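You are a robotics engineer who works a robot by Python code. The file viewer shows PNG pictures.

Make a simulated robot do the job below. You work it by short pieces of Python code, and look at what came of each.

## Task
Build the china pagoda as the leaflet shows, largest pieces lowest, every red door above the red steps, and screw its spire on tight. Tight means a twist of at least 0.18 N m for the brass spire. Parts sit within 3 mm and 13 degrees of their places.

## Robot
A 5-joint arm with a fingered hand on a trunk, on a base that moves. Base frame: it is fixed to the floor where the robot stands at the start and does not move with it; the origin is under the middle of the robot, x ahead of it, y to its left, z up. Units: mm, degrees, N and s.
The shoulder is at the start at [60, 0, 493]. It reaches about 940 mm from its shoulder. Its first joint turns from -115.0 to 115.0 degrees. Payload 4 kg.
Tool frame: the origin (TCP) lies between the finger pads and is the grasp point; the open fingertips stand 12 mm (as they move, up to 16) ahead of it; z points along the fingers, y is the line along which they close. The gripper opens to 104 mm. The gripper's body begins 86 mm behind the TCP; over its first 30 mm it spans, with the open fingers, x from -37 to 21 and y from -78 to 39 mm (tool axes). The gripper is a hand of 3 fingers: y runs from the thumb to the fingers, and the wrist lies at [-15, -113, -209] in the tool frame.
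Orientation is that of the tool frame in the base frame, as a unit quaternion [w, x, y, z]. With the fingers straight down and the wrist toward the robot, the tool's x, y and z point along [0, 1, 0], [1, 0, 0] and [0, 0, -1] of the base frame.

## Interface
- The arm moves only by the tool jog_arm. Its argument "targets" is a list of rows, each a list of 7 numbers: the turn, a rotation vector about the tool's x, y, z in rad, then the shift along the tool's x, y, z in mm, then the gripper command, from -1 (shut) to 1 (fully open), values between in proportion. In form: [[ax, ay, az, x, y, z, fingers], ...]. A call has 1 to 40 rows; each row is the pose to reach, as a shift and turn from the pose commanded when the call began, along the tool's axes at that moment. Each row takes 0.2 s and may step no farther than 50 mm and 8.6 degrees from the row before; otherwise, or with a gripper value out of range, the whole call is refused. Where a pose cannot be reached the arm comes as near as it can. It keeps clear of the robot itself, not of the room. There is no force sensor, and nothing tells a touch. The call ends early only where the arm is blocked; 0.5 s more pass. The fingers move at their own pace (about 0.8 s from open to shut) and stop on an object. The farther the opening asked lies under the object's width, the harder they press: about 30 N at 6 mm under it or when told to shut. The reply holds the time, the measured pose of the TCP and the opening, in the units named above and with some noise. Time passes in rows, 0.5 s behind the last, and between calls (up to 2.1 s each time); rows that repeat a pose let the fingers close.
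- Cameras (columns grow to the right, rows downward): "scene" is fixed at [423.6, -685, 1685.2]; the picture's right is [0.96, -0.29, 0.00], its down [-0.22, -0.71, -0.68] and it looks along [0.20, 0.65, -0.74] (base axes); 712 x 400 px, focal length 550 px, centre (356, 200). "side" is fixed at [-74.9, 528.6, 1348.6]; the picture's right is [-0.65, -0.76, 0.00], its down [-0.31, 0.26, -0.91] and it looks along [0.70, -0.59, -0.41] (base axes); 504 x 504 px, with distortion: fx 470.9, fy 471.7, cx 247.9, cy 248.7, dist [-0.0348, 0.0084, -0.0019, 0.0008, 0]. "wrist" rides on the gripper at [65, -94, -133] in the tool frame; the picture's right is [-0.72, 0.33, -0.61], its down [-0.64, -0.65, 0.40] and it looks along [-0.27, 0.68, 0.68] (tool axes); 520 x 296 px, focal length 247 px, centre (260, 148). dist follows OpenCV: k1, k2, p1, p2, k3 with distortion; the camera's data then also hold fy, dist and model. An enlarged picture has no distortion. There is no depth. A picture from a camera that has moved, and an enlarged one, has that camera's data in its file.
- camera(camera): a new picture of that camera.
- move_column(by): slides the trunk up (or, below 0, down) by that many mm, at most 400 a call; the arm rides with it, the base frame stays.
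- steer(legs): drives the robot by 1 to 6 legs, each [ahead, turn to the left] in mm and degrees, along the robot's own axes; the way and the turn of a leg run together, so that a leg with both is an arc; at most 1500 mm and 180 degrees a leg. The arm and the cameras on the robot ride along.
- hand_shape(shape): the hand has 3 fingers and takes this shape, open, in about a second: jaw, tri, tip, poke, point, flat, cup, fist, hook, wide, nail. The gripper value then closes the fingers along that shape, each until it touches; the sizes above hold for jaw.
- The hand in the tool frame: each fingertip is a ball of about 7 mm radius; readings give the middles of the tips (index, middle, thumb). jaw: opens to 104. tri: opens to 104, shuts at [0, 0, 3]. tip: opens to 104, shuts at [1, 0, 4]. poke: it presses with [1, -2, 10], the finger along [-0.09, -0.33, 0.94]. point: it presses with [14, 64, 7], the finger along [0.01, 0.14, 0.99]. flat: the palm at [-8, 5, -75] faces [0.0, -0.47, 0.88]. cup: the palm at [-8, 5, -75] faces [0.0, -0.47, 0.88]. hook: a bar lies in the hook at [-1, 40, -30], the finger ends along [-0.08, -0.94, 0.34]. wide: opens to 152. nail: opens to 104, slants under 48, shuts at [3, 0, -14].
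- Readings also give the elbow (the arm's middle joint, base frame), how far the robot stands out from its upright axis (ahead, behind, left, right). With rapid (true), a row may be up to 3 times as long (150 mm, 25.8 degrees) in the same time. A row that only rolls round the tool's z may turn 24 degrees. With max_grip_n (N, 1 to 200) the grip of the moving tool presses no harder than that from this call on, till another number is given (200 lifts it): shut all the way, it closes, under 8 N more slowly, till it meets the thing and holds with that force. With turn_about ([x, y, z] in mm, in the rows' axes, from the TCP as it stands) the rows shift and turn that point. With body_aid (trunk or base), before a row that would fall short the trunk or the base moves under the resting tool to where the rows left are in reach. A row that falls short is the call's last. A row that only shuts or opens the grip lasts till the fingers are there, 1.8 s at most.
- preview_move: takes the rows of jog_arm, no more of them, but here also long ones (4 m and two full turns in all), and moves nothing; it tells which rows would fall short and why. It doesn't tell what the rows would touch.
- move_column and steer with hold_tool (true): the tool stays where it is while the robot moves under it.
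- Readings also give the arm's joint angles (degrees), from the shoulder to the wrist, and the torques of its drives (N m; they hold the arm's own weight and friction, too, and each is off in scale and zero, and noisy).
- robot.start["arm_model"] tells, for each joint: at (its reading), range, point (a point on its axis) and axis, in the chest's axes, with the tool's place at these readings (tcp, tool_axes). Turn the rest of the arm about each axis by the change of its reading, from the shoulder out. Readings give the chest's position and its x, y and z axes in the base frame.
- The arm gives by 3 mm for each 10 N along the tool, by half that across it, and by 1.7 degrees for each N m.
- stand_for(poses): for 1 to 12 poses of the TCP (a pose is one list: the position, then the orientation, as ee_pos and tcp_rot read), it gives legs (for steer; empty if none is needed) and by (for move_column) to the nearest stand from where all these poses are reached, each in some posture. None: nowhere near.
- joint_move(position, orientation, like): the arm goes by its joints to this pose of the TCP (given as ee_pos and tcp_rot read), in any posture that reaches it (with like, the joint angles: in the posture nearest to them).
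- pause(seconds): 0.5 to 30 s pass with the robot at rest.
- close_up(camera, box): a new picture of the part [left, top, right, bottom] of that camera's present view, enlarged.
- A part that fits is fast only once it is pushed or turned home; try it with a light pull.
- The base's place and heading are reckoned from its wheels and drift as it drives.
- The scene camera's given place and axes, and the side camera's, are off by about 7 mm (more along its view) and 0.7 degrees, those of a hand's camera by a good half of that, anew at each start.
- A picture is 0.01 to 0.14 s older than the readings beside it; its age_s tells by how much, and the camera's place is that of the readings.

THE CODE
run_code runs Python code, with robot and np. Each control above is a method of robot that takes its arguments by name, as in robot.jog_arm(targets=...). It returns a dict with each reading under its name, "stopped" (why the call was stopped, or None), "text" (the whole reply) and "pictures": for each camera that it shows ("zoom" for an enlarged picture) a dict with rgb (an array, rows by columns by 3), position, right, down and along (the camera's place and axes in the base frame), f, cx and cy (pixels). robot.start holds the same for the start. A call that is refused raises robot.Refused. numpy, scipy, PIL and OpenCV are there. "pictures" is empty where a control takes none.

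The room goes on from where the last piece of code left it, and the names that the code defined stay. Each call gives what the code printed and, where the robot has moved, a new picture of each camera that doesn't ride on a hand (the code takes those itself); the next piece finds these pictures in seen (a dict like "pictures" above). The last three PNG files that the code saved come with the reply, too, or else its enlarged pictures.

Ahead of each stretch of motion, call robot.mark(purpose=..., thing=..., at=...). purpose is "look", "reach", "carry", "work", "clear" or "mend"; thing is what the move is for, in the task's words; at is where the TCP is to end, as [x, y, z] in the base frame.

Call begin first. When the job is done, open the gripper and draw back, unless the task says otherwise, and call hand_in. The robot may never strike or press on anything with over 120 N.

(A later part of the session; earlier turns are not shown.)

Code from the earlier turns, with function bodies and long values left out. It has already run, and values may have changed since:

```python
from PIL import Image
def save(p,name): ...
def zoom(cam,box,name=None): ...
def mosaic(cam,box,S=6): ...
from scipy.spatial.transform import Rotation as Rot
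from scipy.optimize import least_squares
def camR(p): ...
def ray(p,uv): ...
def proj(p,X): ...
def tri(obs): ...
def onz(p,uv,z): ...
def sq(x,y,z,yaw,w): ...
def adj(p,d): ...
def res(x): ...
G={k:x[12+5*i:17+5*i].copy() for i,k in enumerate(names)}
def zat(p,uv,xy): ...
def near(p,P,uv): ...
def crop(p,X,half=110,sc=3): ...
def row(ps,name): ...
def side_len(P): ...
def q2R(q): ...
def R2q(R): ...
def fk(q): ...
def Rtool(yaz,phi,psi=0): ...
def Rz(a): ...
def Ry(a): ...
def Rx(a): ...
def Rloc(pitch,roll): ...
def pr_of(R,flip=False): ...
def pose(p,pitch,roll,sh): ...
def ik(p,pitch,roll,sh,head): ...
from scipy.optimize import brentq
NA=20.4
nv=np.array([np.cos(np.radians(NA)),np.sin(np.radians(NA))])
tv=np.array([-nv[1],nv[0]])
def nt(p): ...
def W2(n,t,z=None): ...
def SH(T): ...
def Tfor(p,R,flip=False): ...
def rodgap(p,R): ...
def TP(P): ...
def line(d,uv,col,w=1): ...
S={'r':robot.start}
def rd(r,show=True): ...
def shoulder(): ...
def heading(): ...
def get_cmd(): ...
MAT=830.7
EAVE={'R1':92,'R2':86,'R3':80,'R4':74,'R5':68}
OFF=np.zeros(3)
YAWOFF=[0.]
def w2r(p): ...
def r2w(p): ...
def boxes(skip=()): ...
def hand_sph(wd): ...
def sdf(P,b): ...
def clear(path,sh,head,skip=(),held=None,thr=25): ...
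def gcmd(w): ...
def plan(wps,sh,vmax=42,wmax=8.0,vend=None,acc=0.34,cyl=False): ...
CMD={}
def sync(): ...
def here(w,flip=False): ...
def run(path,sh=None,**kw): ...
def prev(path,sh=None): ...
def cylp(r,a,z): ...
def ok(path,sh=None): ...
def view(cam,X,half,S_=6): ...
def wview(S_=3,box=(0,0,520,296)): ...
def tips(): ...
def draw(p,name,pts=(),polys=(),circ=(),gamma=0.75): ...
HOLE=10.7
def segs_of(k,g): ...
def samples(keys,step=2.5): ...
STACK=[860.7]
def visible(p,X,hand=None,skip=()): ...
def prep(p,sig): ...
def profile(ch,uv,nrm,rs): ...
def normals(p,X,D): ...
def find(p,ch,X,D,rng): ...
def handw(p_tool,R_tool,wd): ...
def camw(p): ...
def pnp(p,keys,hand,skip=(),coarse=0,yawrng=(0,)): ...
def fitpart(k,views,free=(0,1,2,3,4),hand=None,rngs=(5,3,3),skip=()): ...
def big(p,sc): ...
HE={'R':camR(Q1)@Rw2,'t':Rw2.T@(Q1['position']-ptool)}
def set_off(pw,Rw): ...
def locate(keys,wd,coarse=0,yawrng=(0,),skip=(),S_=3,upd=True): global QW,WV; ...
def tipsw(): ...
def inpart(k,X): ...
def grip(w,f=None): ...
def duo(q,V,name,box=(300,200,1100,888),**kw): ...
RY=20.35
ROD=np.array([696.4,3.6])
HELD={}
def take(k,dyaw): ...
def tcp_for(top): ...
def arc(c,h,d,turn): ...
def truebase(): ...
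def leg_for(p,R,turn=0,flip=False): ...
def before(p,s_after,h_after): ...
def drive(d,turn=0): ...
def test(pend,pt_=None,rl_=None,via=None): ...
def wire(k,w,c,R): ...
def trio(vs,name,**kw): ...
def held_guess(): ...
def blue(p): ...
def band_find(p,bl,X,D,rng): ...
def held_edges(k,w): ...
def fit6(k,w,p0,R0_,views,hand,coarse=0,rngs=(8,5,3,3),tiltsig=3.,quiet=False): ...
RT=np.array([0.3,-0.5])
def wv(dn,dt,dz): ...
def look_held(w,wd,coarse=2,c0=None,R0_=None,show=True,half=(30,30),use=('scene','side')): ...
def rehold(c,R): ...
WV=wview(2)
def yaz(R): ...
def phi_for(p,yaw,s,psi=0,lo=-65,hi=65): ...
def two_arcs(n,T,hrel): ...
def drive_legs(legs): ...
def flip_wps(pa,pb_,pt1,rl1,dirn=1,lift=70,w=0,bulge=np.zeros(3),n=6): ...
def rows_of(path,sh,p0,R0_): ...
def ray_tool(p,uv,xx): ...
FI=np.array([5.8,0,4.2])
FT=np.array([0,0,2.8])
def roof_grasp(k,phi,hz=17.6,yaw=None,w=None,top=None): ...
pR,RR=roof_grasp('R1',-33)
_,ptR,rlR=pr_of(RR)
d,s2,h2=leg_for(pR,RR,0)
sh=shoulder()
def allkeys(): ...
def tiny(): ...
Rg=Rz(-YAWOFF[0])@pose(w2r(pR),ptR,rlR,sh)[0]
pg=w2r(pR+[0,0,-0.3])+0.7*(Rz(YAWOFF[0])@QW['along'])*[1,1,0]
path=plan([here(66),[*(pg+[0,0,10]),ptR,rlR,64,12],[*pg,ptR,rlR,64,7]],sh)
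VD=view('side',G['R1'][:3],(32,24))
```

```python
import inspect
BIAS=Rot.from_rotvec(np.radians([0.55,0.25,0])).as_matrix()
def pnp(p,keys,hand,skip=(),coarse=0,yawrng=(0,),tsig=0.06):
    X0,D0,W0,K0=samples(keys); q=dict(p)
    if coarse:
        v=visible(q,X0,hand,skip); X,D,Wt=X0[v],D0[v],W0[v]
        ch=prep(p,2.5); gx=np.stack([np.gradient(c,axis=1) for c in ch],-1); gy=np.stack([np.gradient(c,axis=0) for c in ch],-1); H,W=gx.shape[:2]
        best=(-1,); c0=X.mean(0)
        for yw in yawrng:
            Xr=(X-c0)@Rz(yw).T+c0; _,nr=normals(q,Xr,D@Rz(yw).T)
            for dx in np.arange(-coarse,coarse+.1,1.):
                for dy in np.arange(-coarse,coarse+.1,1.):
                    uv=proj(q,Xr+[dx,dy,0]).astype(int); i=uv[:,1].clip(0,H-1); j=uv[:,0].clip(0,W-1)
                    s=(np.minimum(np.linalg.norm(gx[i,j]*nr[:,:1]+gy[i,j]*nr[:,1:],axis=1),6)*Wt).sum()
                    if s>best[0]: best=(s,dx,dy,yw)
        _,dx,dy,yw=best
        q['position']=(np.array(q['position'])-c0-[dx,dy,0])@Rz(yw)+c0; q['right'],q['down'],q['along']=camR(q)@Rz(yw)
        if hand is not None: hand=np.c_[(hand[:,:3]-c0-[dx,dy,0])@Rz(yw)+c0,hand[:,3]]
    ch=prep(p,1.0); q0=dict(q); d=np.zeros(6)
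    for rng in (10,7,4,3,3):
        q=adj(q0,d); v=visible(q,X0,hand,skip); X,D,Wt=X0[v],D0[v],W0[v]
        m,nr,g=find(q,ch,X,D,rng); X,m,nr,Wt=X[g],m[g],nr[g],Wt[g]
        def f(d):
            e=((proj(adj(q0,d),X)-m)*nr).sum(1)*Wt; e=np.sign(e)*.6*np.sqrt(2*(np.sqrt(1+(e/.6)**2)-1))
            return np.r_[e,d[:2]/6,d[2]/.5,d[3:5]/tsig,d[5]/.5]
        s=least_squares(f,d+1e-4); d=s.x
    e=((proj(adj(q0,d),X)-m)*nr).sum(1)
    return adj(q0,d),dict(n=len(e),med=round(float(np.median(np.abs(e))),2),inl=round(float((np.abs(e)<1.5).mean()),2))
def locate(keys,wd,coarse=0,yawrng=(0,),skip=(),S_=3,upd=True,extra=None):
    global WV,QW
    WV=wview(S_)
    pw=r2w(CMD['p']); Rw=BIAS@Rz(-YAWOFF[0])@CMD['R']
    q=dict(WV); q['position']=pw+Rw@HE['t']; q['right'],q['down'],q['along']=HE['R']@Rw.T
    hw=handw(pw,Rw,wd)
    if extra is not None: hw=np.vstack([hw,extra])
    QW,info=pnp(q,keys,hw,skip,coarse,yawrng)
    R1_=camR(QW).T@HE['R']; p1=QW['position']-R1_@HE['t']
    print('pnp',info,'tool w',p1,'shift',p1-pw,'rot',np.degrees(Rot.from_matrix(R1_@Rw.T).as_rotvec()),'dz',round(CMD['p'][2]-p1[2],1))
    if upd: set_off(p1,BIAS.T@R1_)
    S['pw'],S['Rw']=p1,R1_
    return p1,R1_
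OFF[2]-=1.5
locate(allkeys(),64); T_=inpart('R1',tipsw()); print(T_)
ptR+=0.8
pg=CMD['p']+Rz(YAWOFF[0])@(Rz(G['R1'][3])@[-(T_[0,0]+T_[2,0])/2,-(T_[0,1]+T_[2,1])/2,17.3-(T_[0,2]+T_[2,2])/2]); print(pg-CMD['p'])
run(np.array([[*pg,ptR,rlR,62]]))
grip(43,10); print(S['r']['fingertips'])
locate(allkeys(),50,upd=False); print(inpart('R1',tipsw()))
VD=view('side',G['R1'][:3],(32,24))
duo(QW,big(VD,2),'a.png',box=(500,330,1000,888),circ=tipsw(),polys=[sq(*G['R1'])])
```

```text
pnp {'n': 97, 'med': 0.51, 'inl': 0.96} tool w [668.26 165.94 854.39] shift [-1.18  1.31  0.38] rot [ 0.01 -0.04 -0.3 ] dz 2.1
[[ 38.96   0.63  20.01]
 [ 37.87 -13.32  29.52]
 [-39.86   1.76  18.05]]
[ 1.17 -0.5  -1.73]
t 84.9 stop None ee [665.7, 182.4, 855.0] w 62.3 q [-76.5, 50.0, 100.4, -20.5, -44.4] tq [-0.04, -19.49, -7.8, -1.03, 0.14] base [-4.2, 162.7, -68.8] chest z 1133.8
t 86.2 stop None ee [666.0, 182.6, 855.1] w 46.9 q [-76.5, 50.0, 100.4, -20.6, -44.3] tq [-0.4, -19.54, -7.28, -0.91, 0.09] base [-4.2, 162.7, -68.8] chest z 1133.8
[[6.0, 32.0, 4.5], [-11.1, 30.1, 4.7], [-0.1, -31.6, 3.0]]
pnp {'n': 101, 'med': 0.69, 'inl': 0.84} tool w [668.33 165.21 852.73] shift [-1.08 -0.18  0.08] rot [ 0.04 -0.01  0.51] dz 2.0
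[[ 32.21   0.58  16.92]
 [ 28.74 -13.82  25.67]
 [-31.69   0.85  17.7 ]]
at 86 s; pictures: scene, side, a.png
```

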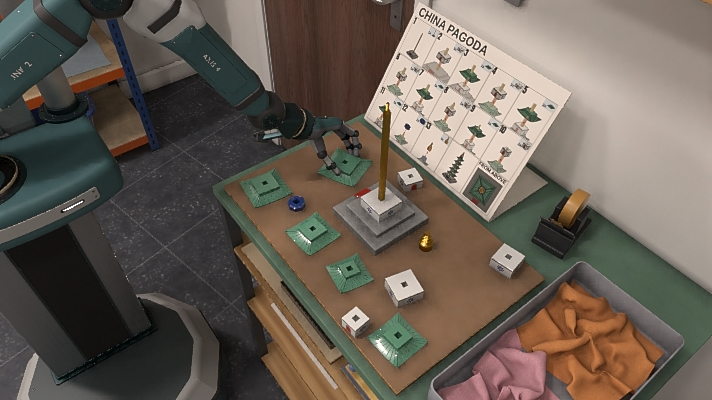

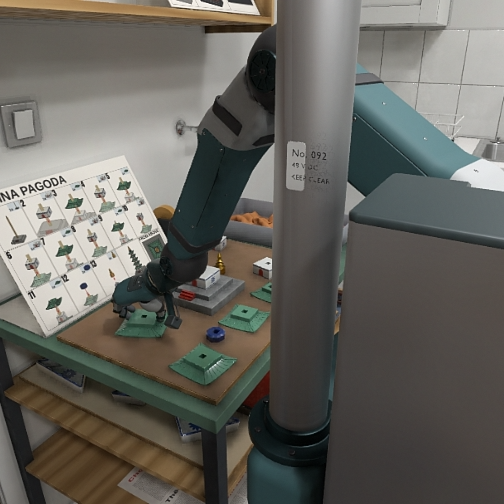

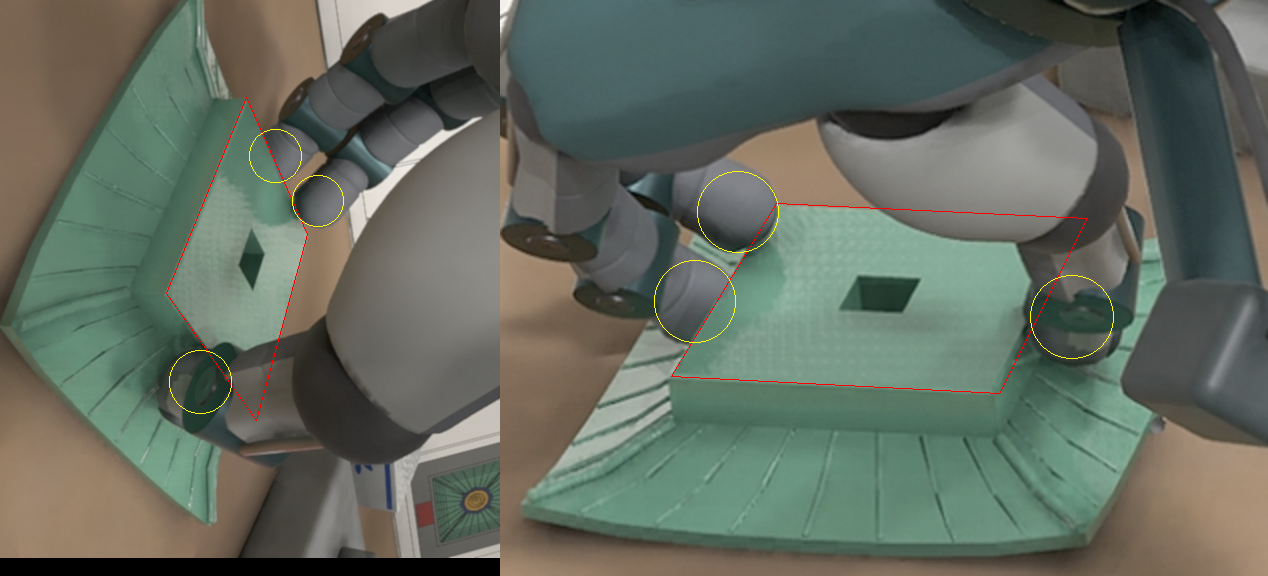

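```python
VS=view('scene',G['R1'][:3],(30,26)); g=G.pop('R1')
c,R=fit6('R1',54,g[:3],Rz(g[3]),[VS,VD],handw(S['pw'],S['Rw'],50),coarse=2); G['R1']=np.array([*c[:2],850.0,np.degrees(np.arctan2(R[1,0],R[0,0])),54.])
S['pw']=r2w(CMD['p']); take('R1',RY-G['R1'][3]); GW=43
robot.mark(purpose='carry',thing='largest roof',at=[float(v) for v in w2r(tcp_for([*ROD,907.5]))])
run(plan([here(GW),[*(CMD['p']+[0,0,24]),ptR,rlR,GW,9]],sh)); print(S['r']['fingertips'])
c,R=look_held(54,50,coarse=2,half=(36,30))
```

```text
fit6 n [97, 88] med 0.34 top z 850.3 nt [ 31.11 161.44] lean nt [0.77 0.68] yaw 44.11
held [ 1.73 -0.01  2.05] az 5.463254858478324 -> -18.29359514444625
t 87.3 stop None ee [662.6, 182.3, 878.6] w 46.8 q [-76.5, 46.6, 101.6, -18.4, -44.3] tq [0.16, -19.69, -9.24, -1.12, 0.04] base [-4.2, 162.7, -68.8] chest z 1133.7
[[6.3, 30.7, 4.3], [-11.1, 30.1, 4.7], [-0.1, -31.6, 3.0]]
fit6 n [95, 91] med 0.33 top z 874.7 nt [ 30.39 162.27] lean nt [1.22 0.81] yaw 43.82
at 87 s; pictures: scene, side, a.png
```

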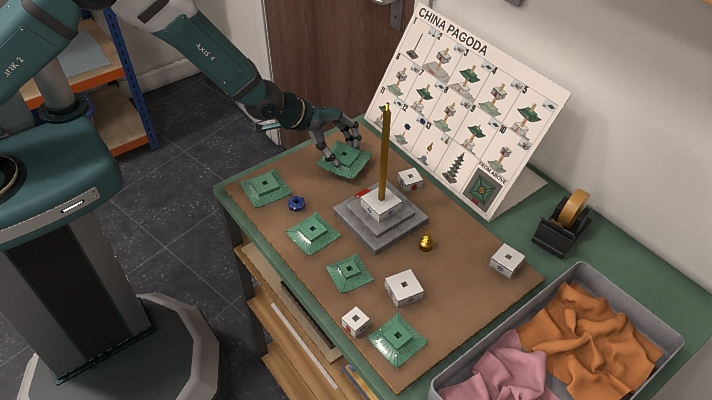

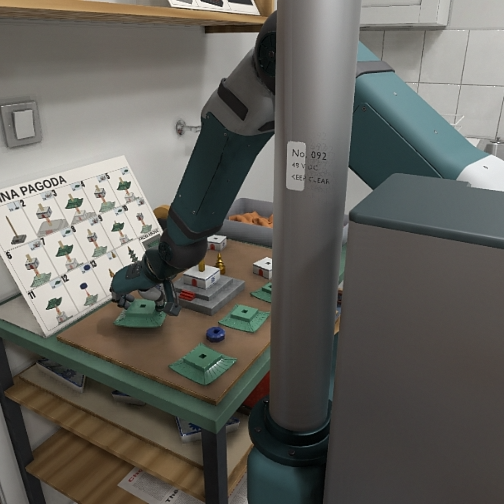

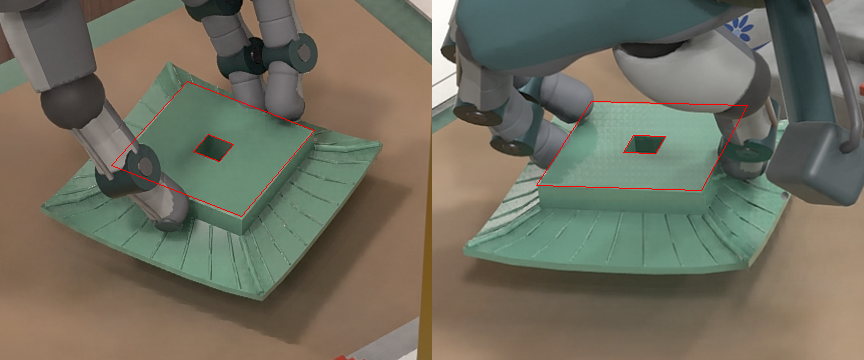

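```python
def over_rod(gw,wd,gap=11,via=None):
    global sh
    sh=shoulder(); pt,rl=HELD['pt'],HELD['rl']
    top=np.r_[W2(*RT),1126+HELD['h']+gap]; pe=w2r(top)
    for _ in range(3): pe=w2r(top)-pose(pe,pt,rl,sh)[0]@HELD['t']
    Rw=Rz(-YAWOFF[0])@pose(pe,pt,rl,sh)[0]@HELD['R']; print('yaw at rod',np.degrees(np.arctan2(Rw[1,0],Rw[0,0])))
    p0=CMD['p'].copy(); dv=pe-p0; L=np.linalg.norm(dv[:2]); f=max(0,1-95/L)
    W=[here(gw)]+([[*(p0+[0,0,30]),pt,rl,gw,16]] if via is None else via)+[[*(p0+dv*[f*.45,f*.45,.55]),pt,rl,gw],[*(p0+dv*[f,f,.97]),pt,rl,gw],[*pe,pt,rl,gw,25]]
    path=plan(W,sh,vmax=36); p2=path.copy(); p2[:,5]=wd; clear(p2,sh,heading(),held=HELD['pts'])
    return path
def held_sph():
    c,R,_,_=held_guess(); h=HELD['h']; w=EAVE.get(HELD['k'],HELD['g'][4])
    return np.array([[*(c+R@[a,b,-h/2]),w/4+3] for a in (-w/3,0,w/3) for b in (-w/3,0,w/3)])
def measure_held(w,wd,coarse=6,side=False):
    locate(allkeys(),wd,coarse=coarse,yawrng=(-.7,0,.7) if coarse else (0,),extra=held_sph())
    c0,R0_,pw,Rw=held_guess(); VS=view('scene',c0-[0,0,18],(36,36)); hw=handw(pw,Rw,wd)
    cw,Rw_=fit6(HELD['k'],w,c0,R0_,[QW],hw,coarse=2); cs,Rs=fit6(HELD['k'],w,cw,Rw_,[VS],hw,coarse=3)
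    c,R=fit6(HELD['k'],w,(cw+cs)/2,Rw_,[VS,QW],hw,rngs=(8,6,4,3))
    u=proj(QW,c).astype(int)
    duo(QW,VS,'a.png',box=(u[0]-330,u[1]-216,u[0]+170,u[1]+216),polys=[c+sq(0,0,0,0,w)@R.T,c+sq(0,0,0,0,HOLE)@R.T],pts=[np.r_[W2(*RT),1125.6],np.r_[W2(*RT),1111.5]])
    return c,R
HELD['az']+=0.25; HELD['Rp']=Rz(HELD['az'])@Rloc(HELD['pt'],HELD['rl'])
d,s2,h2=leg_for(tcp_for([*ROD,1156]),HELD['Rp'],0)
drive(d,0); locate(allkeys(),50,coarse=5,extra=held_sph())
path=over_rod(GW,50,via=[])
if ok(path):
    run(path); print(S['r']['fingertips']); c,R=measure_held(54,50)
```

```text
leg -143.1 0 shoulder nt [-589.11  484.89] head -91.4 q [-53.  41.  60.  29. -44.] D 638
t 88.9 stop None ee [611.4, 319.4, 878.1] w 46.8 q [-76.5, 46.7, 101.4, -18.3, -44.3] tq [0.35, -20.32, -8.64, -1.15, 0.0] base [-56.8, 300.0, -68.8] chest z 1132.7
code46:8: RuntimeWarning: Mean of empty slice.
  best=(-1,); c0=X.mean(0)
numpy/_core/_methods.py:136: RuntimeWarning: invalid value encountered in divide
  ret = um.true_divide(
numpy/_core/fromnumeric.py:3860: RuntimeWarning: Mean of empty slice.
  return _methods._mean(a, axis=axis, dtype=dtype,
numpy/_core/_methods.py:144: RuntimeWarning: invalid value encountered in scalar divide
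  ret = ret.dtype.type(ret / rcount)
code46:28: RuntimeWarning: Mean of empty slice.
  return adj(q0,d),dict(n=len(e),med=round(float(np.median(np.abs(e))),2),inl=round(float((np.abs(e)<1.5).mean()),2))
pnp {'n': 0, 'med': nan, 'inl': nan} tool w [nan nan nan] shift [nan nan nan] rot [ 0. -0.  0.] dz nan
yaw at rod nan
numpy/linalg/_linalg.py:2431: RuntimeWarning: invalid value encountered in det
  r = _umath_linalg.det(a, signature=signature)
Traceback (most recent call last):
  File "code48", line 25, in <module>
    path=over_rod(GW,50,via=[])
  File "code48", line 9, in over_rod
    path=plan(W,sh,vmax=36); p2=path.copy(); p2[:,5]=wd; clear(p2,sh,heading(),held=HELD['pts'])
  File "code17", line 58, in plan
    seg=[max(np.linalg.norm(Wp[i+1,:3]-Wp[i,:3])/42,np.degrees(Rot.from_matrix(Rs[i].T@Rs[i+1]).magnitude())/8,abs(Wp[i+1,4]-Wp[i,4])/8,0.05) for i in range(len(Wp)-1)]
                                                               ~~~~~~~~~~~~~~~^^^^^^^^^^^^^^^^^
numpy.linalg.LinAlgError: SVD did not converge
at 89 s; pictures: scene, side, 516_zoom.png, 517_zoom.png, 518_zoom.png
```

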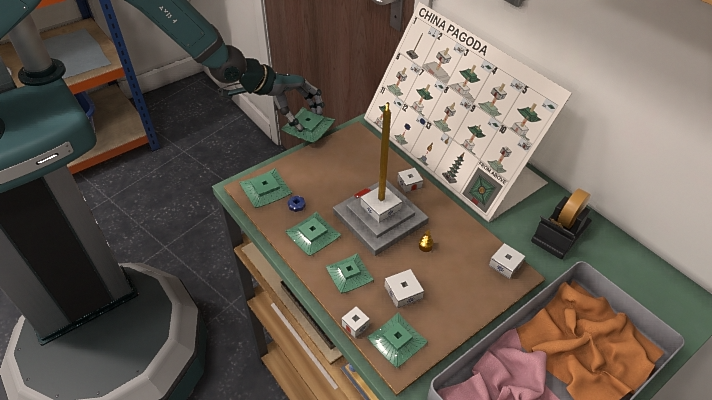

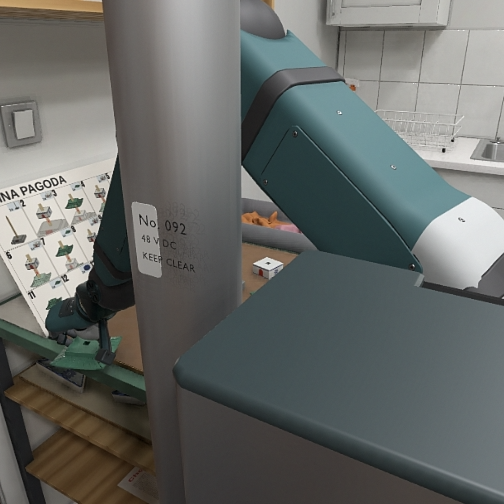

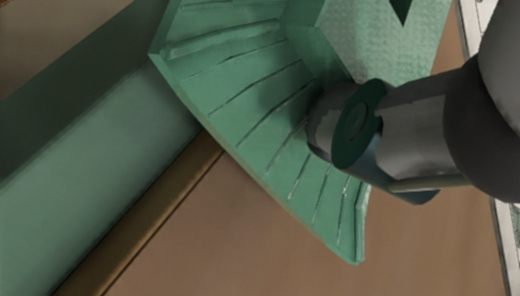

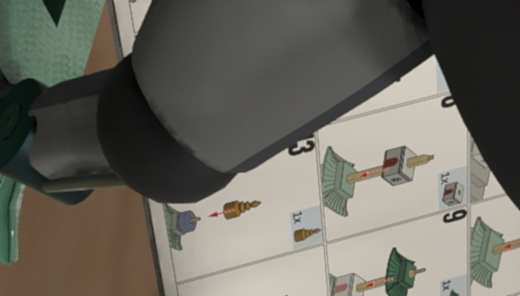

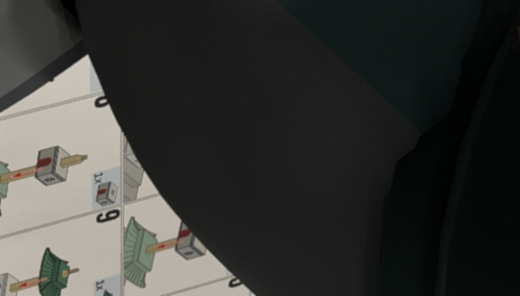

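```python
YAWOFF[0]=heading()-h2; OFF[:]=0; OFF[:]=shoulder()-w2r(np.r_[s2[:2],shoulder()[2]-2.0])
_loc=locate
def locate(*a,**k):
    o,y=OFF.copy(),YAWOFF[0]
    r=_loc(*a,**k)
    if not np.isfinite(OFF).all(): OFF[:]=o; YAWOFF[0]=y; print('no features; offset kept')
    return r
c0,R0_,pw,Rw=held_guess(); print(nt(c0),c0[2],np.degrees(np.arctan2(R0_[1,0],R0_[0,0])))
c,R=look_held(54,50,coarse=9,half=(36,30))
dy=np.degrees(np.arctan2(R[1,0],R[0,0])-np.arctan2(R0_[1,0],R0_[0,0]))+0.25
set_off(c-Rz(dy)@Rw@HELD['t'],Rz(dy)@Rw); print(OFF,YAWOFF,nt(r2w(shoulder())))
path=over_rod(GW,50,via=[])
```

```text
[ 34.34 304.68] 875.3421874242238 44.1163734725643
fit6 n [100, 78] med 0.35 top z 874.6 nt [ 32.55 307.09] lean nt [0.43 0.84] yaw 42.85
[ 8.5  21.99  2.7 ] [np.float64(3.4272030529498125)] [-587.61  498.3 ]
yaw at rod 19.73526717592891
rows 16 clear {'held-rod': (9.7, 12)}
 q min [-76.  30.  56. -17. -44. 496.] max [-53.  45. 102.  31. -44. 647.]
at 89 s; pictures: a.png
```

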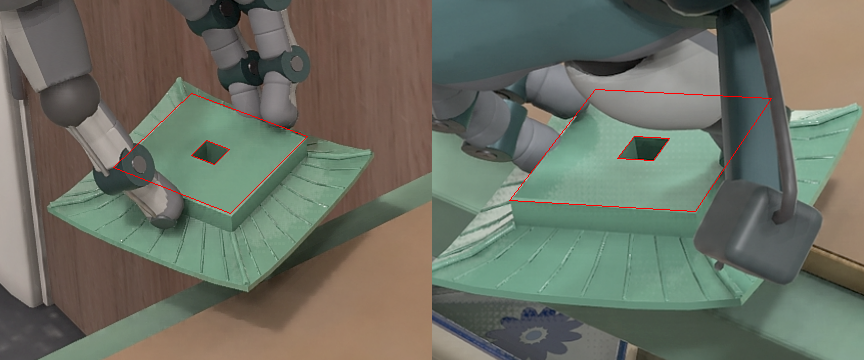

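```python
set_off(c-Rz(dy*.3)@Rw@HELD['t'],Rz(dy*.3)@Rw)
path=over_rod(GW,50,gap=12,via=[])
if ok(path):
    run(path); print(S['r']['fingertips']); c,R=measure_held(54,50,coarse=8)
```

```text
yaw at rod 20.289258485482264
rows 16 clear {'held-rod': (10.8, 12)}
 q min [-76.  29.  58. -17. -44. 496.] max [-53.  45. 102.  30. -44. 644.]
every row is in reach
t 92.8 stop None ee [701.3, 23.1, 1162.3] w 47.1 q [-53.0, 41.7, 57.7, 30.2, -44.3] tq [-0.42, -21.74, -12.73, -1.07, 0.09] base [-56.7, 299.9, -68.8] chest z 1132.7
[[5.7, 32.2, 3.4], [-10.1, 29.6, 4.8], [-0.2, -32.6, 2.5]]
pnp {'n': 457, 'med': 0.26, 'inl': 0.99} tool w [ 702.28    3.47 1160.26] shift [5.46 0.62 0.4 ] rot [-0.02 -0.09  0.97] dz 2.3
fit6 n [86] med 0.11 top z 1157.5 nt [ 6.08 -3.29] lean nt [ 0.9  -4.11] yaw 20.59
fit6 n [105] med 0.36 top z 1155.2 nt [ 5.25 -1.71] lean nt [ 0.72 -3.37] yaw 20.38
fit6 n [91, 81] med 0.47 top z 1157.3 nt [ 4.75 -3.81] lean nt [-0.54 -3.85] yaw 18.38
at 93 s; pictures: scene, side, a.png
```

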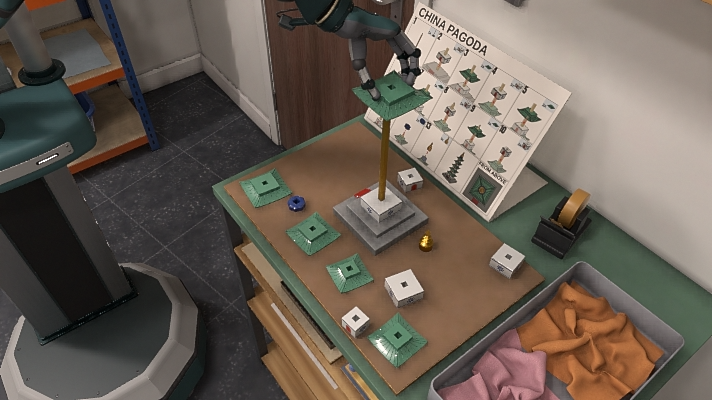

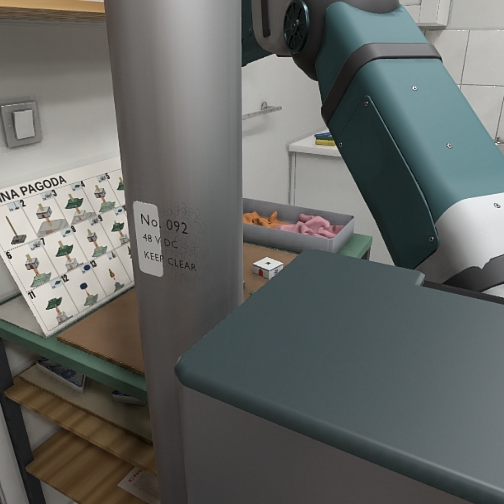

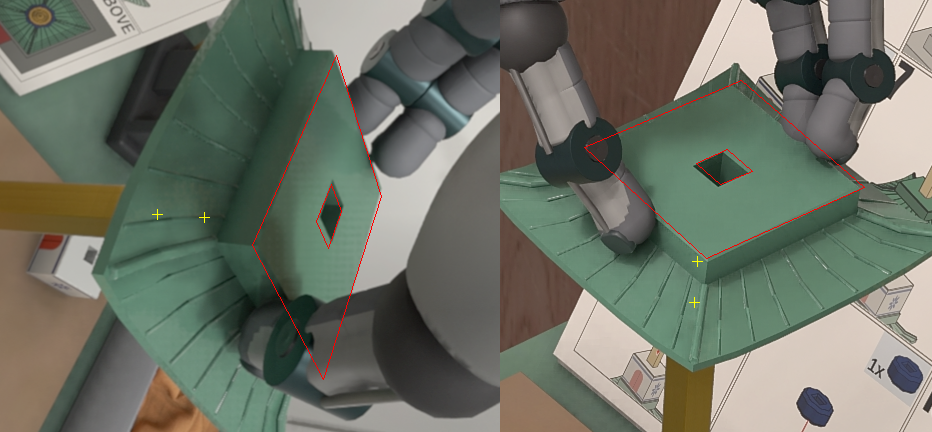

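```python
def rod_align(p,z0,z1,hand=None):
    """shift camera p sideways so that the rod's outline matches the rod top RT"""
    cen=W2(*RT); v=np.array(p['position'])[:2]-cen; v/=np.linalg.norm(v); lat=np.array([-v[1],v[0],0])
    P=sq(*cen,0,RY,9.75); s=(P-np.r_[cen,0])@lat; ch=prep(p,1.0); out=[]
    for c_ in (P[s.argmin()],P[s.argmax()]):
        X=np.array([[*c_[:2],z] for z in np.linspace(z0,z1,30)]); D=np.tile([0,0,1.],(30,1))
        m,nr,g=find(p,ch,X,D,7); g&=visible(p,X,hand,skip=('rod',))
        k=((proj(p,X+lat)-proj(p,X))*nr).sum(1); e=(((m-proj(p,X))*nr).sum(1)/k)[g]; out.append(np.median(e) if len(e)>4 else np.nan)
    print(' rod edges',np.array(out)); q=dict(p); e=np.nanmean(out)
    if np.isfinite(e): q['position']=np.array(p['position'])-lat*e
    return q
def two_view(k,w,c0,R0_,VS,QW_,hw):
    cw,Rw_=fit6(k,w,c0,R0_,[QW_],hw,coarse=2); cs,Rs=fit6(k,w,cw,Rw_,[VS],hw,coarse=3)
    A=[];b=[]
    for p,c in ((QW_,cw),(VS,cs)):
        v=(c-p['position'])[:2]; v/=np.linalg.norm(v); l=np.array([-v[1],v[0]]); A.append(l); b.append(l@c[:2])
    xy=np.linalg.solve(A,b); zs=[zat(p,proj(p,c),xy) for p,c in ((QW_,cw),(VS,cs))]
    R=Rot.from_matrix([Rw_,Rs]).mean().as_matrix(); c=np.r_[xy,np.mean(zs)]
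    print(' two views: nt',nt(c),'z',np.array(zs),'lean',np.degrees([R[:2,2]@nv,R[:2,2]@tv]),'yaw %.2f'%np.degrees(np.arctan2(R[1,0],R[0,0])))
    return c,R,(cw,Rw_),(cs,Rs)
def measure_held(w,wd,coarse=6,zr=(1060,1092)):
    locate(allkeys(),wd,coarse=coarse,yawrng=(-.7,0,.7) if coarse else (0,),extra=held_sph())
    c0,R0_,pw,Rw=held_guess(); VS=view('scene',c0-[0,0,36],(34,46)); hw=handw(pw,Rw,wd); hs=np.vstack([hw,held_sph()])
    Q=rod_align(QW,*zr,hs); V=rod_align(VS,*zr,hs)
    c,R,(cw,Rw_),(cs,Rs)=two_view(HELD['k'],w,c0,R0_,V,Q,hw)
    print(' tips in part',((tipsw()+Q['position']-QW['position'])-cw)@Rw_)
    u=proj(Q,cw).astype(int); P=lambda c,R:[c+sq(0,0,0,0,w)@R.T,c+sq(0,0,0,0,HOLE)@R.T]
    i1=draw(Q,None,polys=P(cw,Rw_)).crop((u[0]-300,u[1]-230,u[0]+120,u[1]+220)); i2=draw(V,None,polys=P(cs,Rs)).crop((0,0,408,450))
    im=Image.new('RGB',(828,450)); im.paste(i1,(0,0)); im.paste(i2,(420,0)); im.save('a.png')
    return c,R
c,R=measure_held(54,50,coarse=0)
```

```text
pnp {'n': 457, 'med': 0.26, 'inl': 1.0} tool w [ 702.27    3.49 1160.37] shift [-0.01  0.01  0.12] rot [-0.02 -0.07 -0.01] dz 2.2
 rod edges [-0.07 -0.2 ]
 rod edges [-0.36 -0.22]
fit6 n [86] med 0.13 top z 1157.7 nt [ 5.91 -3.3 ] lean nt [ 0.99 -4.1 ] yaw 20.54
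fit6 n [107] med 0.34 top z 1155.9 nt [ 4.82 -2.57] lean nt [ 0.86 -3.41] yaw 20.36
 two views: nt [ 5.16 -2.2 ] z [1158.28 1155.5 ] lean [ 0.92 -3.76] yaw 20.45
 tips in part [[ 32.07   1.78  -1.02]
 [ 27.99 -11.59   6.92]
 [-33.     1.72  -1.78]]
at 93 s; pictures: a.png
```

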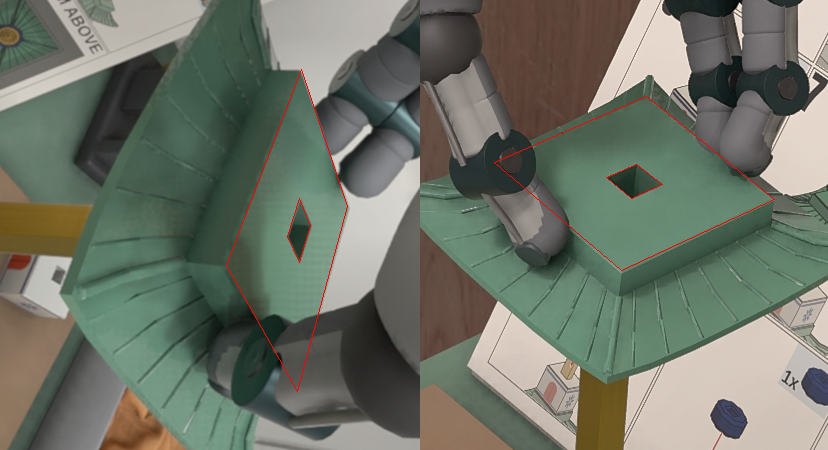

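```python
def thread(c,R,gw,depth=5,zend=1098,speed=6):
    pt,rl=HELD['pt'],HELD['rl']; rehold(c,R)
    e=RT-nt(c-R[:,2]*depth); p0=CMD['p']+wv(e[0],e[1],0); print('shift',e)
    free=max(2,c[2]-HELD['h']-1131)
    path=plan([here(gw),[*(p0-[0,0,free]),pt,rl,gw,5],[*(p0-[0,0,c[2]-zend]),pt,rl,gw,speed]],sh)
    return run(path)
def check_on_rod(w,wd,zr=None):
    c0,R0_,pw,Rw=held_guess(); c0[:2]=W2(*RT); VS=view('scene',c0-[0,0,10],(34,36)); hw=handw(pw,Rw,wd)
    locate(allkeys(),wd,extra=held_sph(),upd=False); print(' hand off',nt(S['pw']+S['Rw']@HELD['t'])-RT)
    cw,Rw_=fit6(HELD['k'],w,c0,Rz(RY),[QW],hw,coarse=2); cs,Rs=fit6(HELD['k'],w,cw,Rw_,[VS],hw,coarse=3)
    print(' expected z %.1f'%c0[2],'tips in part',(tipsw()-cw)@Rw_)
    u=proj(QW,cw).astype(int); P=lambda c,R:[c+sq(0,0,0,0,w)@R.T]
    i1=draw(QW,None,polys=P(cw,Rw_)).crop((u[0]-230,u[1]-216,u[0]+190,u[1]+216)); i2=draw(VS,None,polys=P(cs,Rs))
    im=Image.new('RGB',(828,432)); im.paste(i1,(0,0)); im.paste(i2,(420,0)); im.save('a.png')
    return cw,Rw_
c[2]=1157.7
thread(c,R,GW,depth=6)
c,R=check_on_rod(54,50)
```

```text
shift [-4.77  1.31]
t 95.4 stop None ee [697.5, 22.9, 1101.8] w 47.4 q [-52.9, 42.7, 65.8, 21.2, -44.5] tq [-0.14, -21.47, -12.13, -1.27, 0.06] base [-56.7, 299.9, -68.8] chest z 1132.7
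pnp {'n': 503, 'med': 0.29, 'inl': 0.98} tool w [ 697.5     2.82 1100.84] shift [ 0.15 -0.23  0.17] rot [-0.07 -0.03  0.03] dz 2.0
 hand off [ 0.16 -0.64]
fit6 n [74] med 0.23 top z 1098.6 nt [ 0.24 -0.58] lean nt [ 0.92 -1.75] yaw 19.17
fit6 n [80] med 0.19 top z 1093.5 nt [3.08 2.13] lean nt [-0.6  -2.12] yaw 19.31
 expected z 1098.0 tips in part [[ 32.32   1.69  -2.23]
 [ 28.85 -12.53   6.34]
 [-31.39   0.53  -3.26]]
at 95 s; pictures: scene, side, a.png
```

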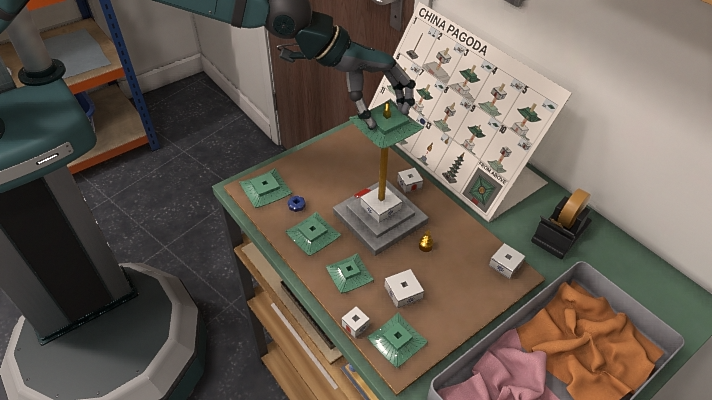

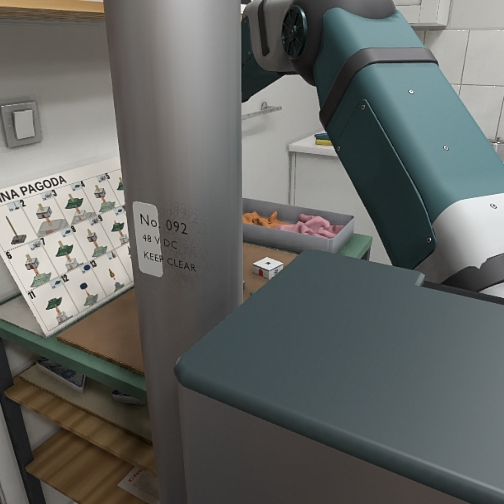

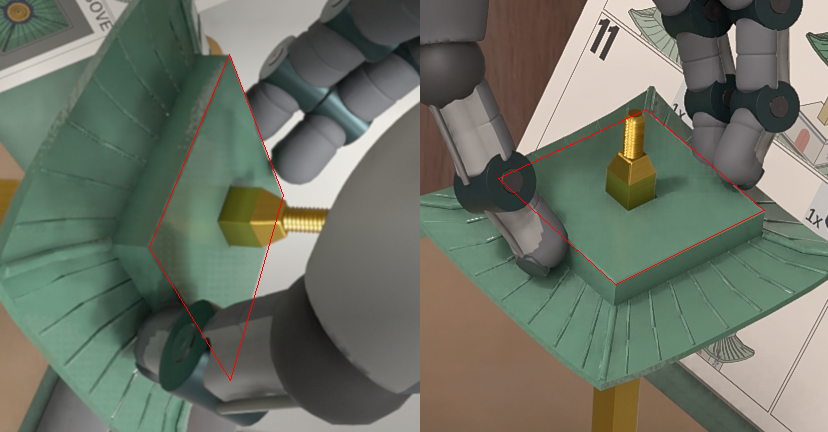

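```python
def lower(c,ztop,gw,v=22):
    pt,rl=HELD['pt'],HELD['rl']; pe=CMD['p']-[0,0,c[2]-ztop]
    W=[here(gw)]+([[*(pe+[0,0,14]),pt,rl,gw,v]] if c[2]-ztop>25 else [])+[[*pe,pt,rl,gw,5]]
    return run(plan(W,sh))
rehold(c,R); lower(c,908.0,GW); print(S['r']['fingertips'])
c,R=check_on_rod(54,50)
```

```text
t 98.1 stop None ee [696.4, 22.7, 913.1] w 47.5 q [-52.9, 57.5, 71.4, 0.7, -44.4] tq [-0.22, -20.09, -7.93, -0.27, 0.13] base [-56.7, 299.8, -68.8] chest z 1132.7
[[6.7, 31.3, 3.6], [-11.1, 29.0, 2.4], [1.2, -32.3, 3.2]]
pnp {'n': 259, 'med': 0.5, 'inl': 0.95} tool w [697.26   3.35 911.5 ] shift [-0.08  0.3   1.47] rot [-0.02 -0.07 -0.23] dz 0.7
 hand off [-0.03  0.25]
fit6 n [65] med 0.14 top z 910.4 nt [-0.81  0.98] lean nt [1.44 1.04] yaw 18.18
fit6 n [77] med 0.21 top z 907.4 nt [1.16 0.05] lean nt [0.13 0.5 ] yaw 20.06
 expected z 908.0 tips in part [[ 33.4    1.28  -2.94]
 [ 29.78 -13.27   7.  ]
 [-30.38  -0.93  -4.76]]
at 98 s; pictures: scene, side, a.png
```

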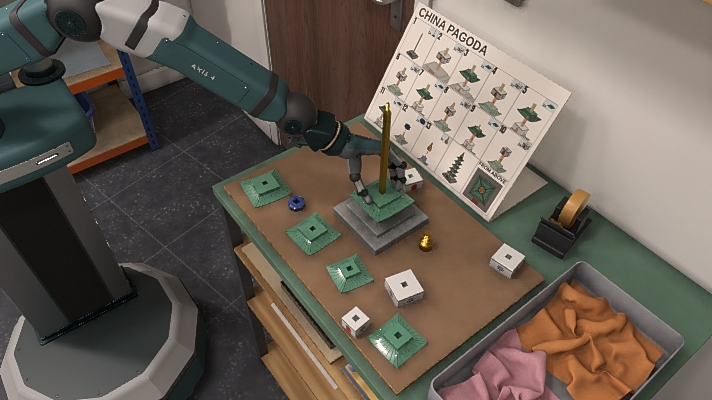

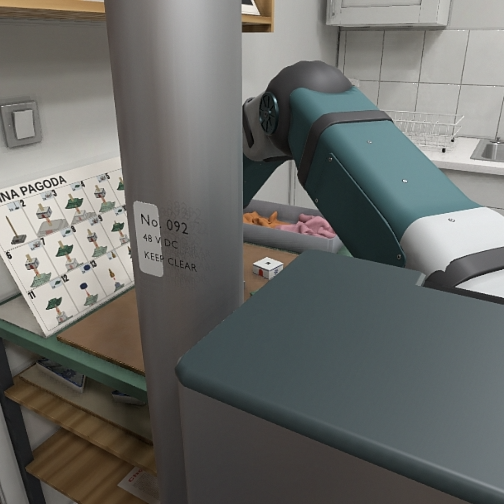

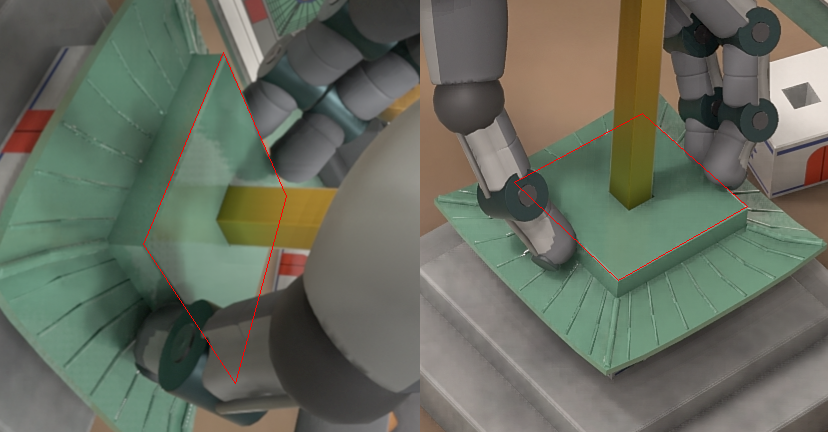

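```python
G['R1']=np.array([*ROD,908.5,RY,54.]); STACK[0]=908.5
def store_grasp(k,s,hz=17.0,off=0.,phi=None):
    g=G[k]; p=np.r_[g[:2],MAT+hz]+off*Rz(g[3])[:,1]
    if phi is None: phi=phi_for(p,g[3],s)
    _,pt,rl=pr_of(Rtool(0,phi)); return p,pt,rl,phi
sw=r2w(shoulder()); pS,ptS,rlS,phS=store_grasp('S2',sw,hz=17.5,off=2); print(phS,ptS,rlS)
a1=pose(pS,ptS,rlS,sw)[1]; a2=pose(np.r_[ROD,1000],ptS,rlS,sw)[1]; print('yaw at rod would be',G['S2'][3]+a2-a1)
pt,rl=HELD['pt'],HELD['rl']; p0=CMD['p'].copy()
W=[[*p0,pt,rl,64],[*(p0+wv(0,9,20)),pt,rl,64,16],[*(p0+wv(-18,50,42)),pt,rl,64],[*w2r(W2(-95,35,955)),pt,rl,64],[*w2r(W2(-125,-70,935)),ptS,rlS,66],[*w2r(pS+[0,0,42]),ptS,rlS,68]]
path=np.vstack([[*p0,pt,rl,58],[*p0,pt,rl,64],plan(W,sh)]); clear(path,sh,heading(),thr=30)
robot.mark(purpose='clear',thing='largest roof',at=[float(v) for v in W[-1][:3]])
if ok(path):
    run(path); locate(allkeys(),68); print(inpart('S2',tipsw()))
    VS=view('scene',[*ROD,880],(50,42)); trio([VS],'a.png',polys=[sq(*G[k]) for k in ('R1','B','U')])
```

```text
-33.82588477015328 41.56374716823171 -48.07290736902986
yaw at rod would be 19.15060760637862
rows 14 clear {'S1': (11.8, 0, 18), 'R1': (1.1, 0, 18), 'R1e': (2.5, 0, 0), 'rod': (10.6, 1, 27), 'S2': (23.7, 13, 0)}
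 q min [-55.  39.  44.  -8. -48. 511.] max [-41.  73.  98.  15. -44. 672.]
every row is in reach
t 102.2 stop None ee [682.8, -157.2, 891.7] w 66.9 q [-40.5, 72.6, 43.9, 15.3, -47.8] tq [-0.56, -25.27, -11.05, -0.92, 0.02] base [-56.7, 299.9, -68.8] chest z 1132.7
pnp {'n': 318, 'med': 0.46, 'inl': 0.86} tool w [ 677.11 -176.25  889.53] shift [-2.3   0.28 -0.67] rot [-0.03 -0.11 -0.37] dz 2.9
[[ 37.66   5.25  52.52]
 [ 38.38  -8.96  61.13]
 [-44.36   0.95  56.4 ]]
at 102 s; pictures: scene, side, a.png
```

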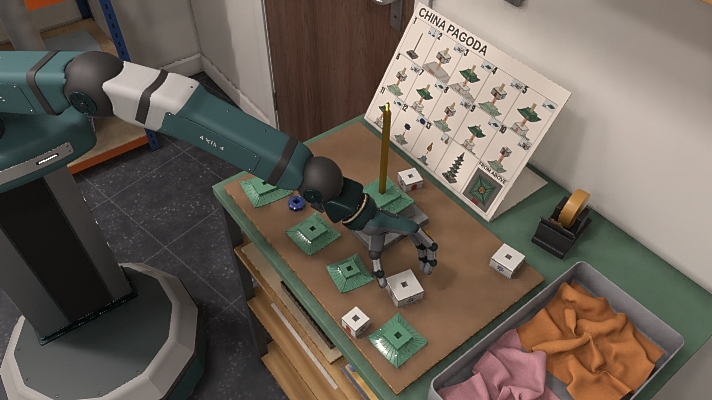

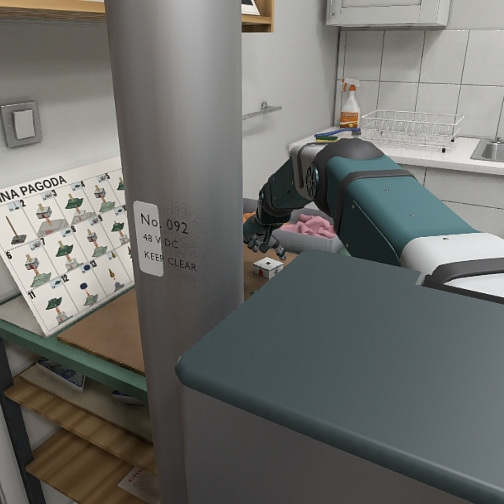

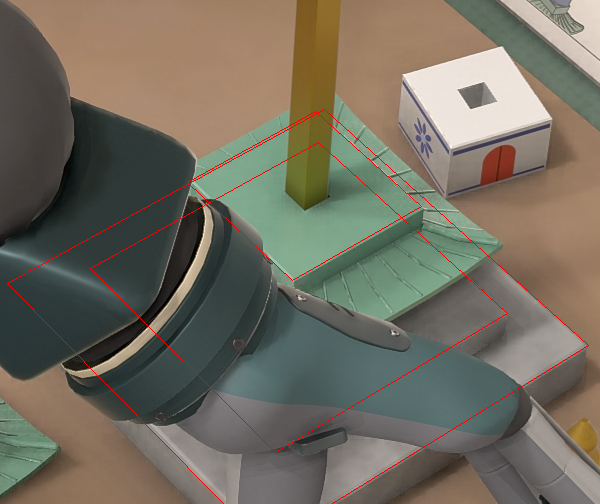

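```python
sw=r2w(shoulder()); pS,ptS,rlS,phS=store_grasp('S2',sw,hz=17.8,off=2,phi=-35.5)
path=plan([here(68),[*w2r(pS+[0,0,20]),ptS,rlS,66,24],[*w2r(pS),ptS,rlS,64,12]],sh); clear(path,sh,heading())
robot.mark(purpose='reach',thing='second storey',at=[float(v) for v in w2r(pS)])
run(path); grip(0,12); print(S['r']['fingertips'])
def after_grip(k,w,wd,ztop):
    g=G.pop(k); locate(allkeys(),wd,extra=np.array([[*g[:2],g[2]-12,w*.75]]))
    hw=handw(S['pw'],S['Rw'],wd); VS=view('scene',g[:3],(30,28))
    c,R=fit6(k,w,g[:3],Rz(g[3]),[VS,QW],hw,coarse=2); G[k]=np.array([*c[:2],ztop,np.degrees(np.arctan2(R[1,0],R[0,0])),w]); print(inpart(k,tipsw()))
after_grip('S2',52.3,48,857.1); take('S2',RY-G['S2'][3]); HELD['h']=27
robot.mark(purpose='carry',thing='second storey',at=[float(v) for v in w2r(tcp_for([*ROD,935.5]))])
pt,rl=HELD['pt'],HELD['rl']
path=over_rod(0,48,gap=12)
```

```text
rows 4 clear {'S2': (5.8, 3, 0), 'mat': (4.5, 3, 0)}
 q min [-41.  74.  41.  12. -50. 672.] max [-41.  78.  44.  14. -49. 676.]
t 103.3 stop None ee [688.3, -158.7, 850.8] w 64.6 q [-40.7, 77.9, 40.9, 11.8, -49.8] tq [-0.46, -25.01, -10.78, -0.99, 0.09] base [-56.7, 299.8, -68.8] chest z 1132.7
t 104.8 stop None ee [688.3, -158.4, 850.8] w 45.4 q [-40.7, 77.9, 41.0, 11.7, -49.8] tq [-0.04, -25.22, -10.86, -0.84, 0.08] base [-56.7, 299.9, -68.8] chest z 1132.7
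[[5.9, 30.1, 3.0], [-11.2, 29.5, 3.2], [-0.5, -31.4, 2.7]]
pnp {'n': 154, 'med': 0.32, 'inl': 0.84} tool w [ 680.42 -176.71  848.55] shift [ 1.01 -0.18  0.05] rot [-0.09 -0.21  0.06] dz 2.8
fit6 n [97, 84] med 0.23 top z 856.9 nt [ -79.33 -164.63] lean nt [ 0.03 -0.01] yaw 6.75
[[ 31.22   5.13  12.02]
 [ 30.85  -9.    21.67]
 [-30.19  -0.95  15.92]]
held [-6.19 -1.2  -6.08] az -29.928022032890304 -> -16.33065798395923
yaw at rod 19.292652658980767
rows 15 clear {'held-R4e': (12.8, 0), 'held-R5e': (22.4, 0), 'mat': (17.2, 0, 0), 'held-mat': (12.7, 0), 'held-rod': (12.6, 14)}
 q min [-53.  41.  43.  12. -50. 640.] max [-41.  76.  59.  34. -50. 674.]
at 105 s; pictures: scene, side, 644_zoom.png, 645_zoom.png, 646_zoom.png
```

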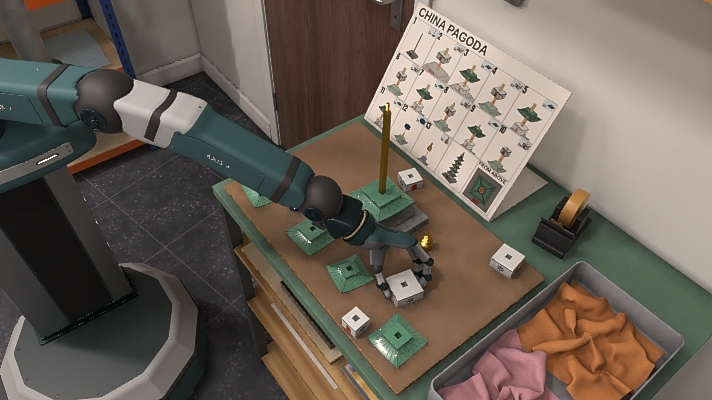

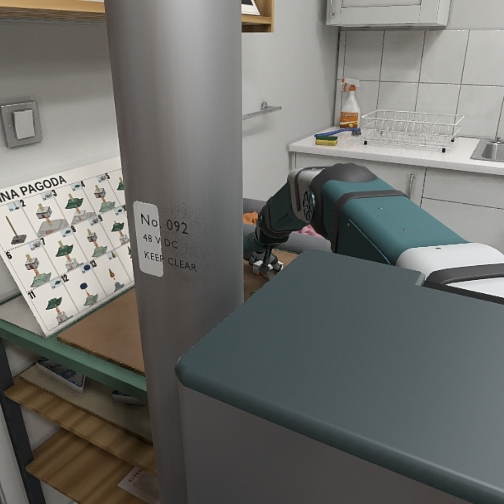

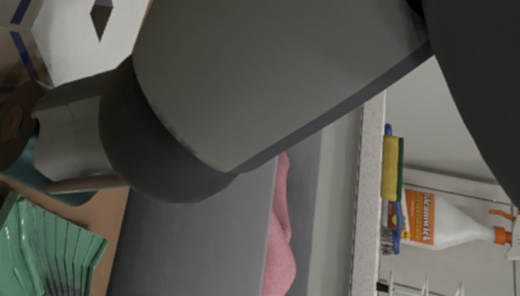

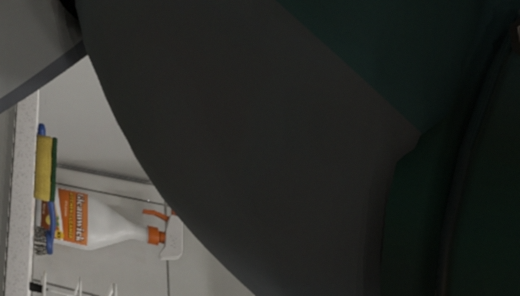

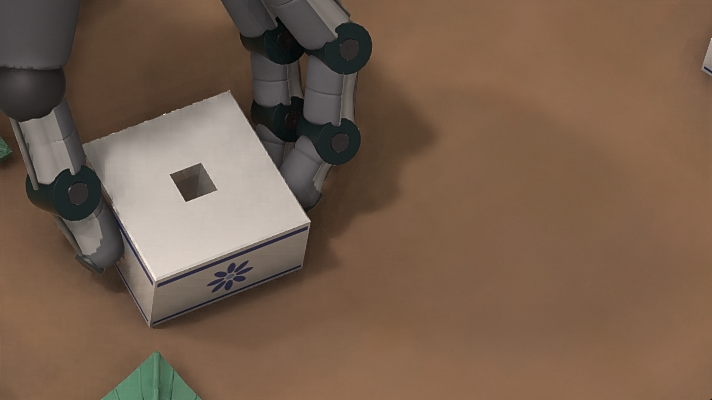

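```python
_wv=wview
def wview(*a,**k):
    q=_wv(*a,**k); tiny(); return q
if ok(path):
    run(path); c,R=measure_held(52.3,48,coarse=6)
```

```text
every row is in reach
t 108.2 stop None ee [695.8, 25.9, 1159.2] w 44.3 q [-53.3, 40.8, 59.7, 29.9, -49.8] tq [-0.4, -21.67, -12.51, -0.98, 0.08] base [-56.7, 299.8, -68.8] chest z 1132.7
pnp {'n': 437, 'med': 0.49, 'inl': 0.98} tool w [ 696.12    6.39 1157.21] shift [-1.34  1.33  0.76] rot [-0.04 -0.23  0.01] dz 2.0
 rod edges [-0.07 -0.27]
 rod edges [0.   0.14]
fit6 n [76] med 0.13 top z 1165.8 nt [-1.15  2.02] lean nt [0.04 0.83] yaw 19.32
fit6 n [140] med 0.32 top z 1163.2 nt [-0.04  1.17] lean nt [-0.06  0.73] yaw 19.21
 two views: nt [-0.33  0.86] z [1165.28 1163.47] lean [-0.01  0.78] yaw 19.27
 tips in part [[ 30.9    3.41 -15.06]
 [ 31.37  -9.84  -4.85]
 [-29.64  -1.67 -10.67]]
at 108 s; pictures: scene, side, a.png
```

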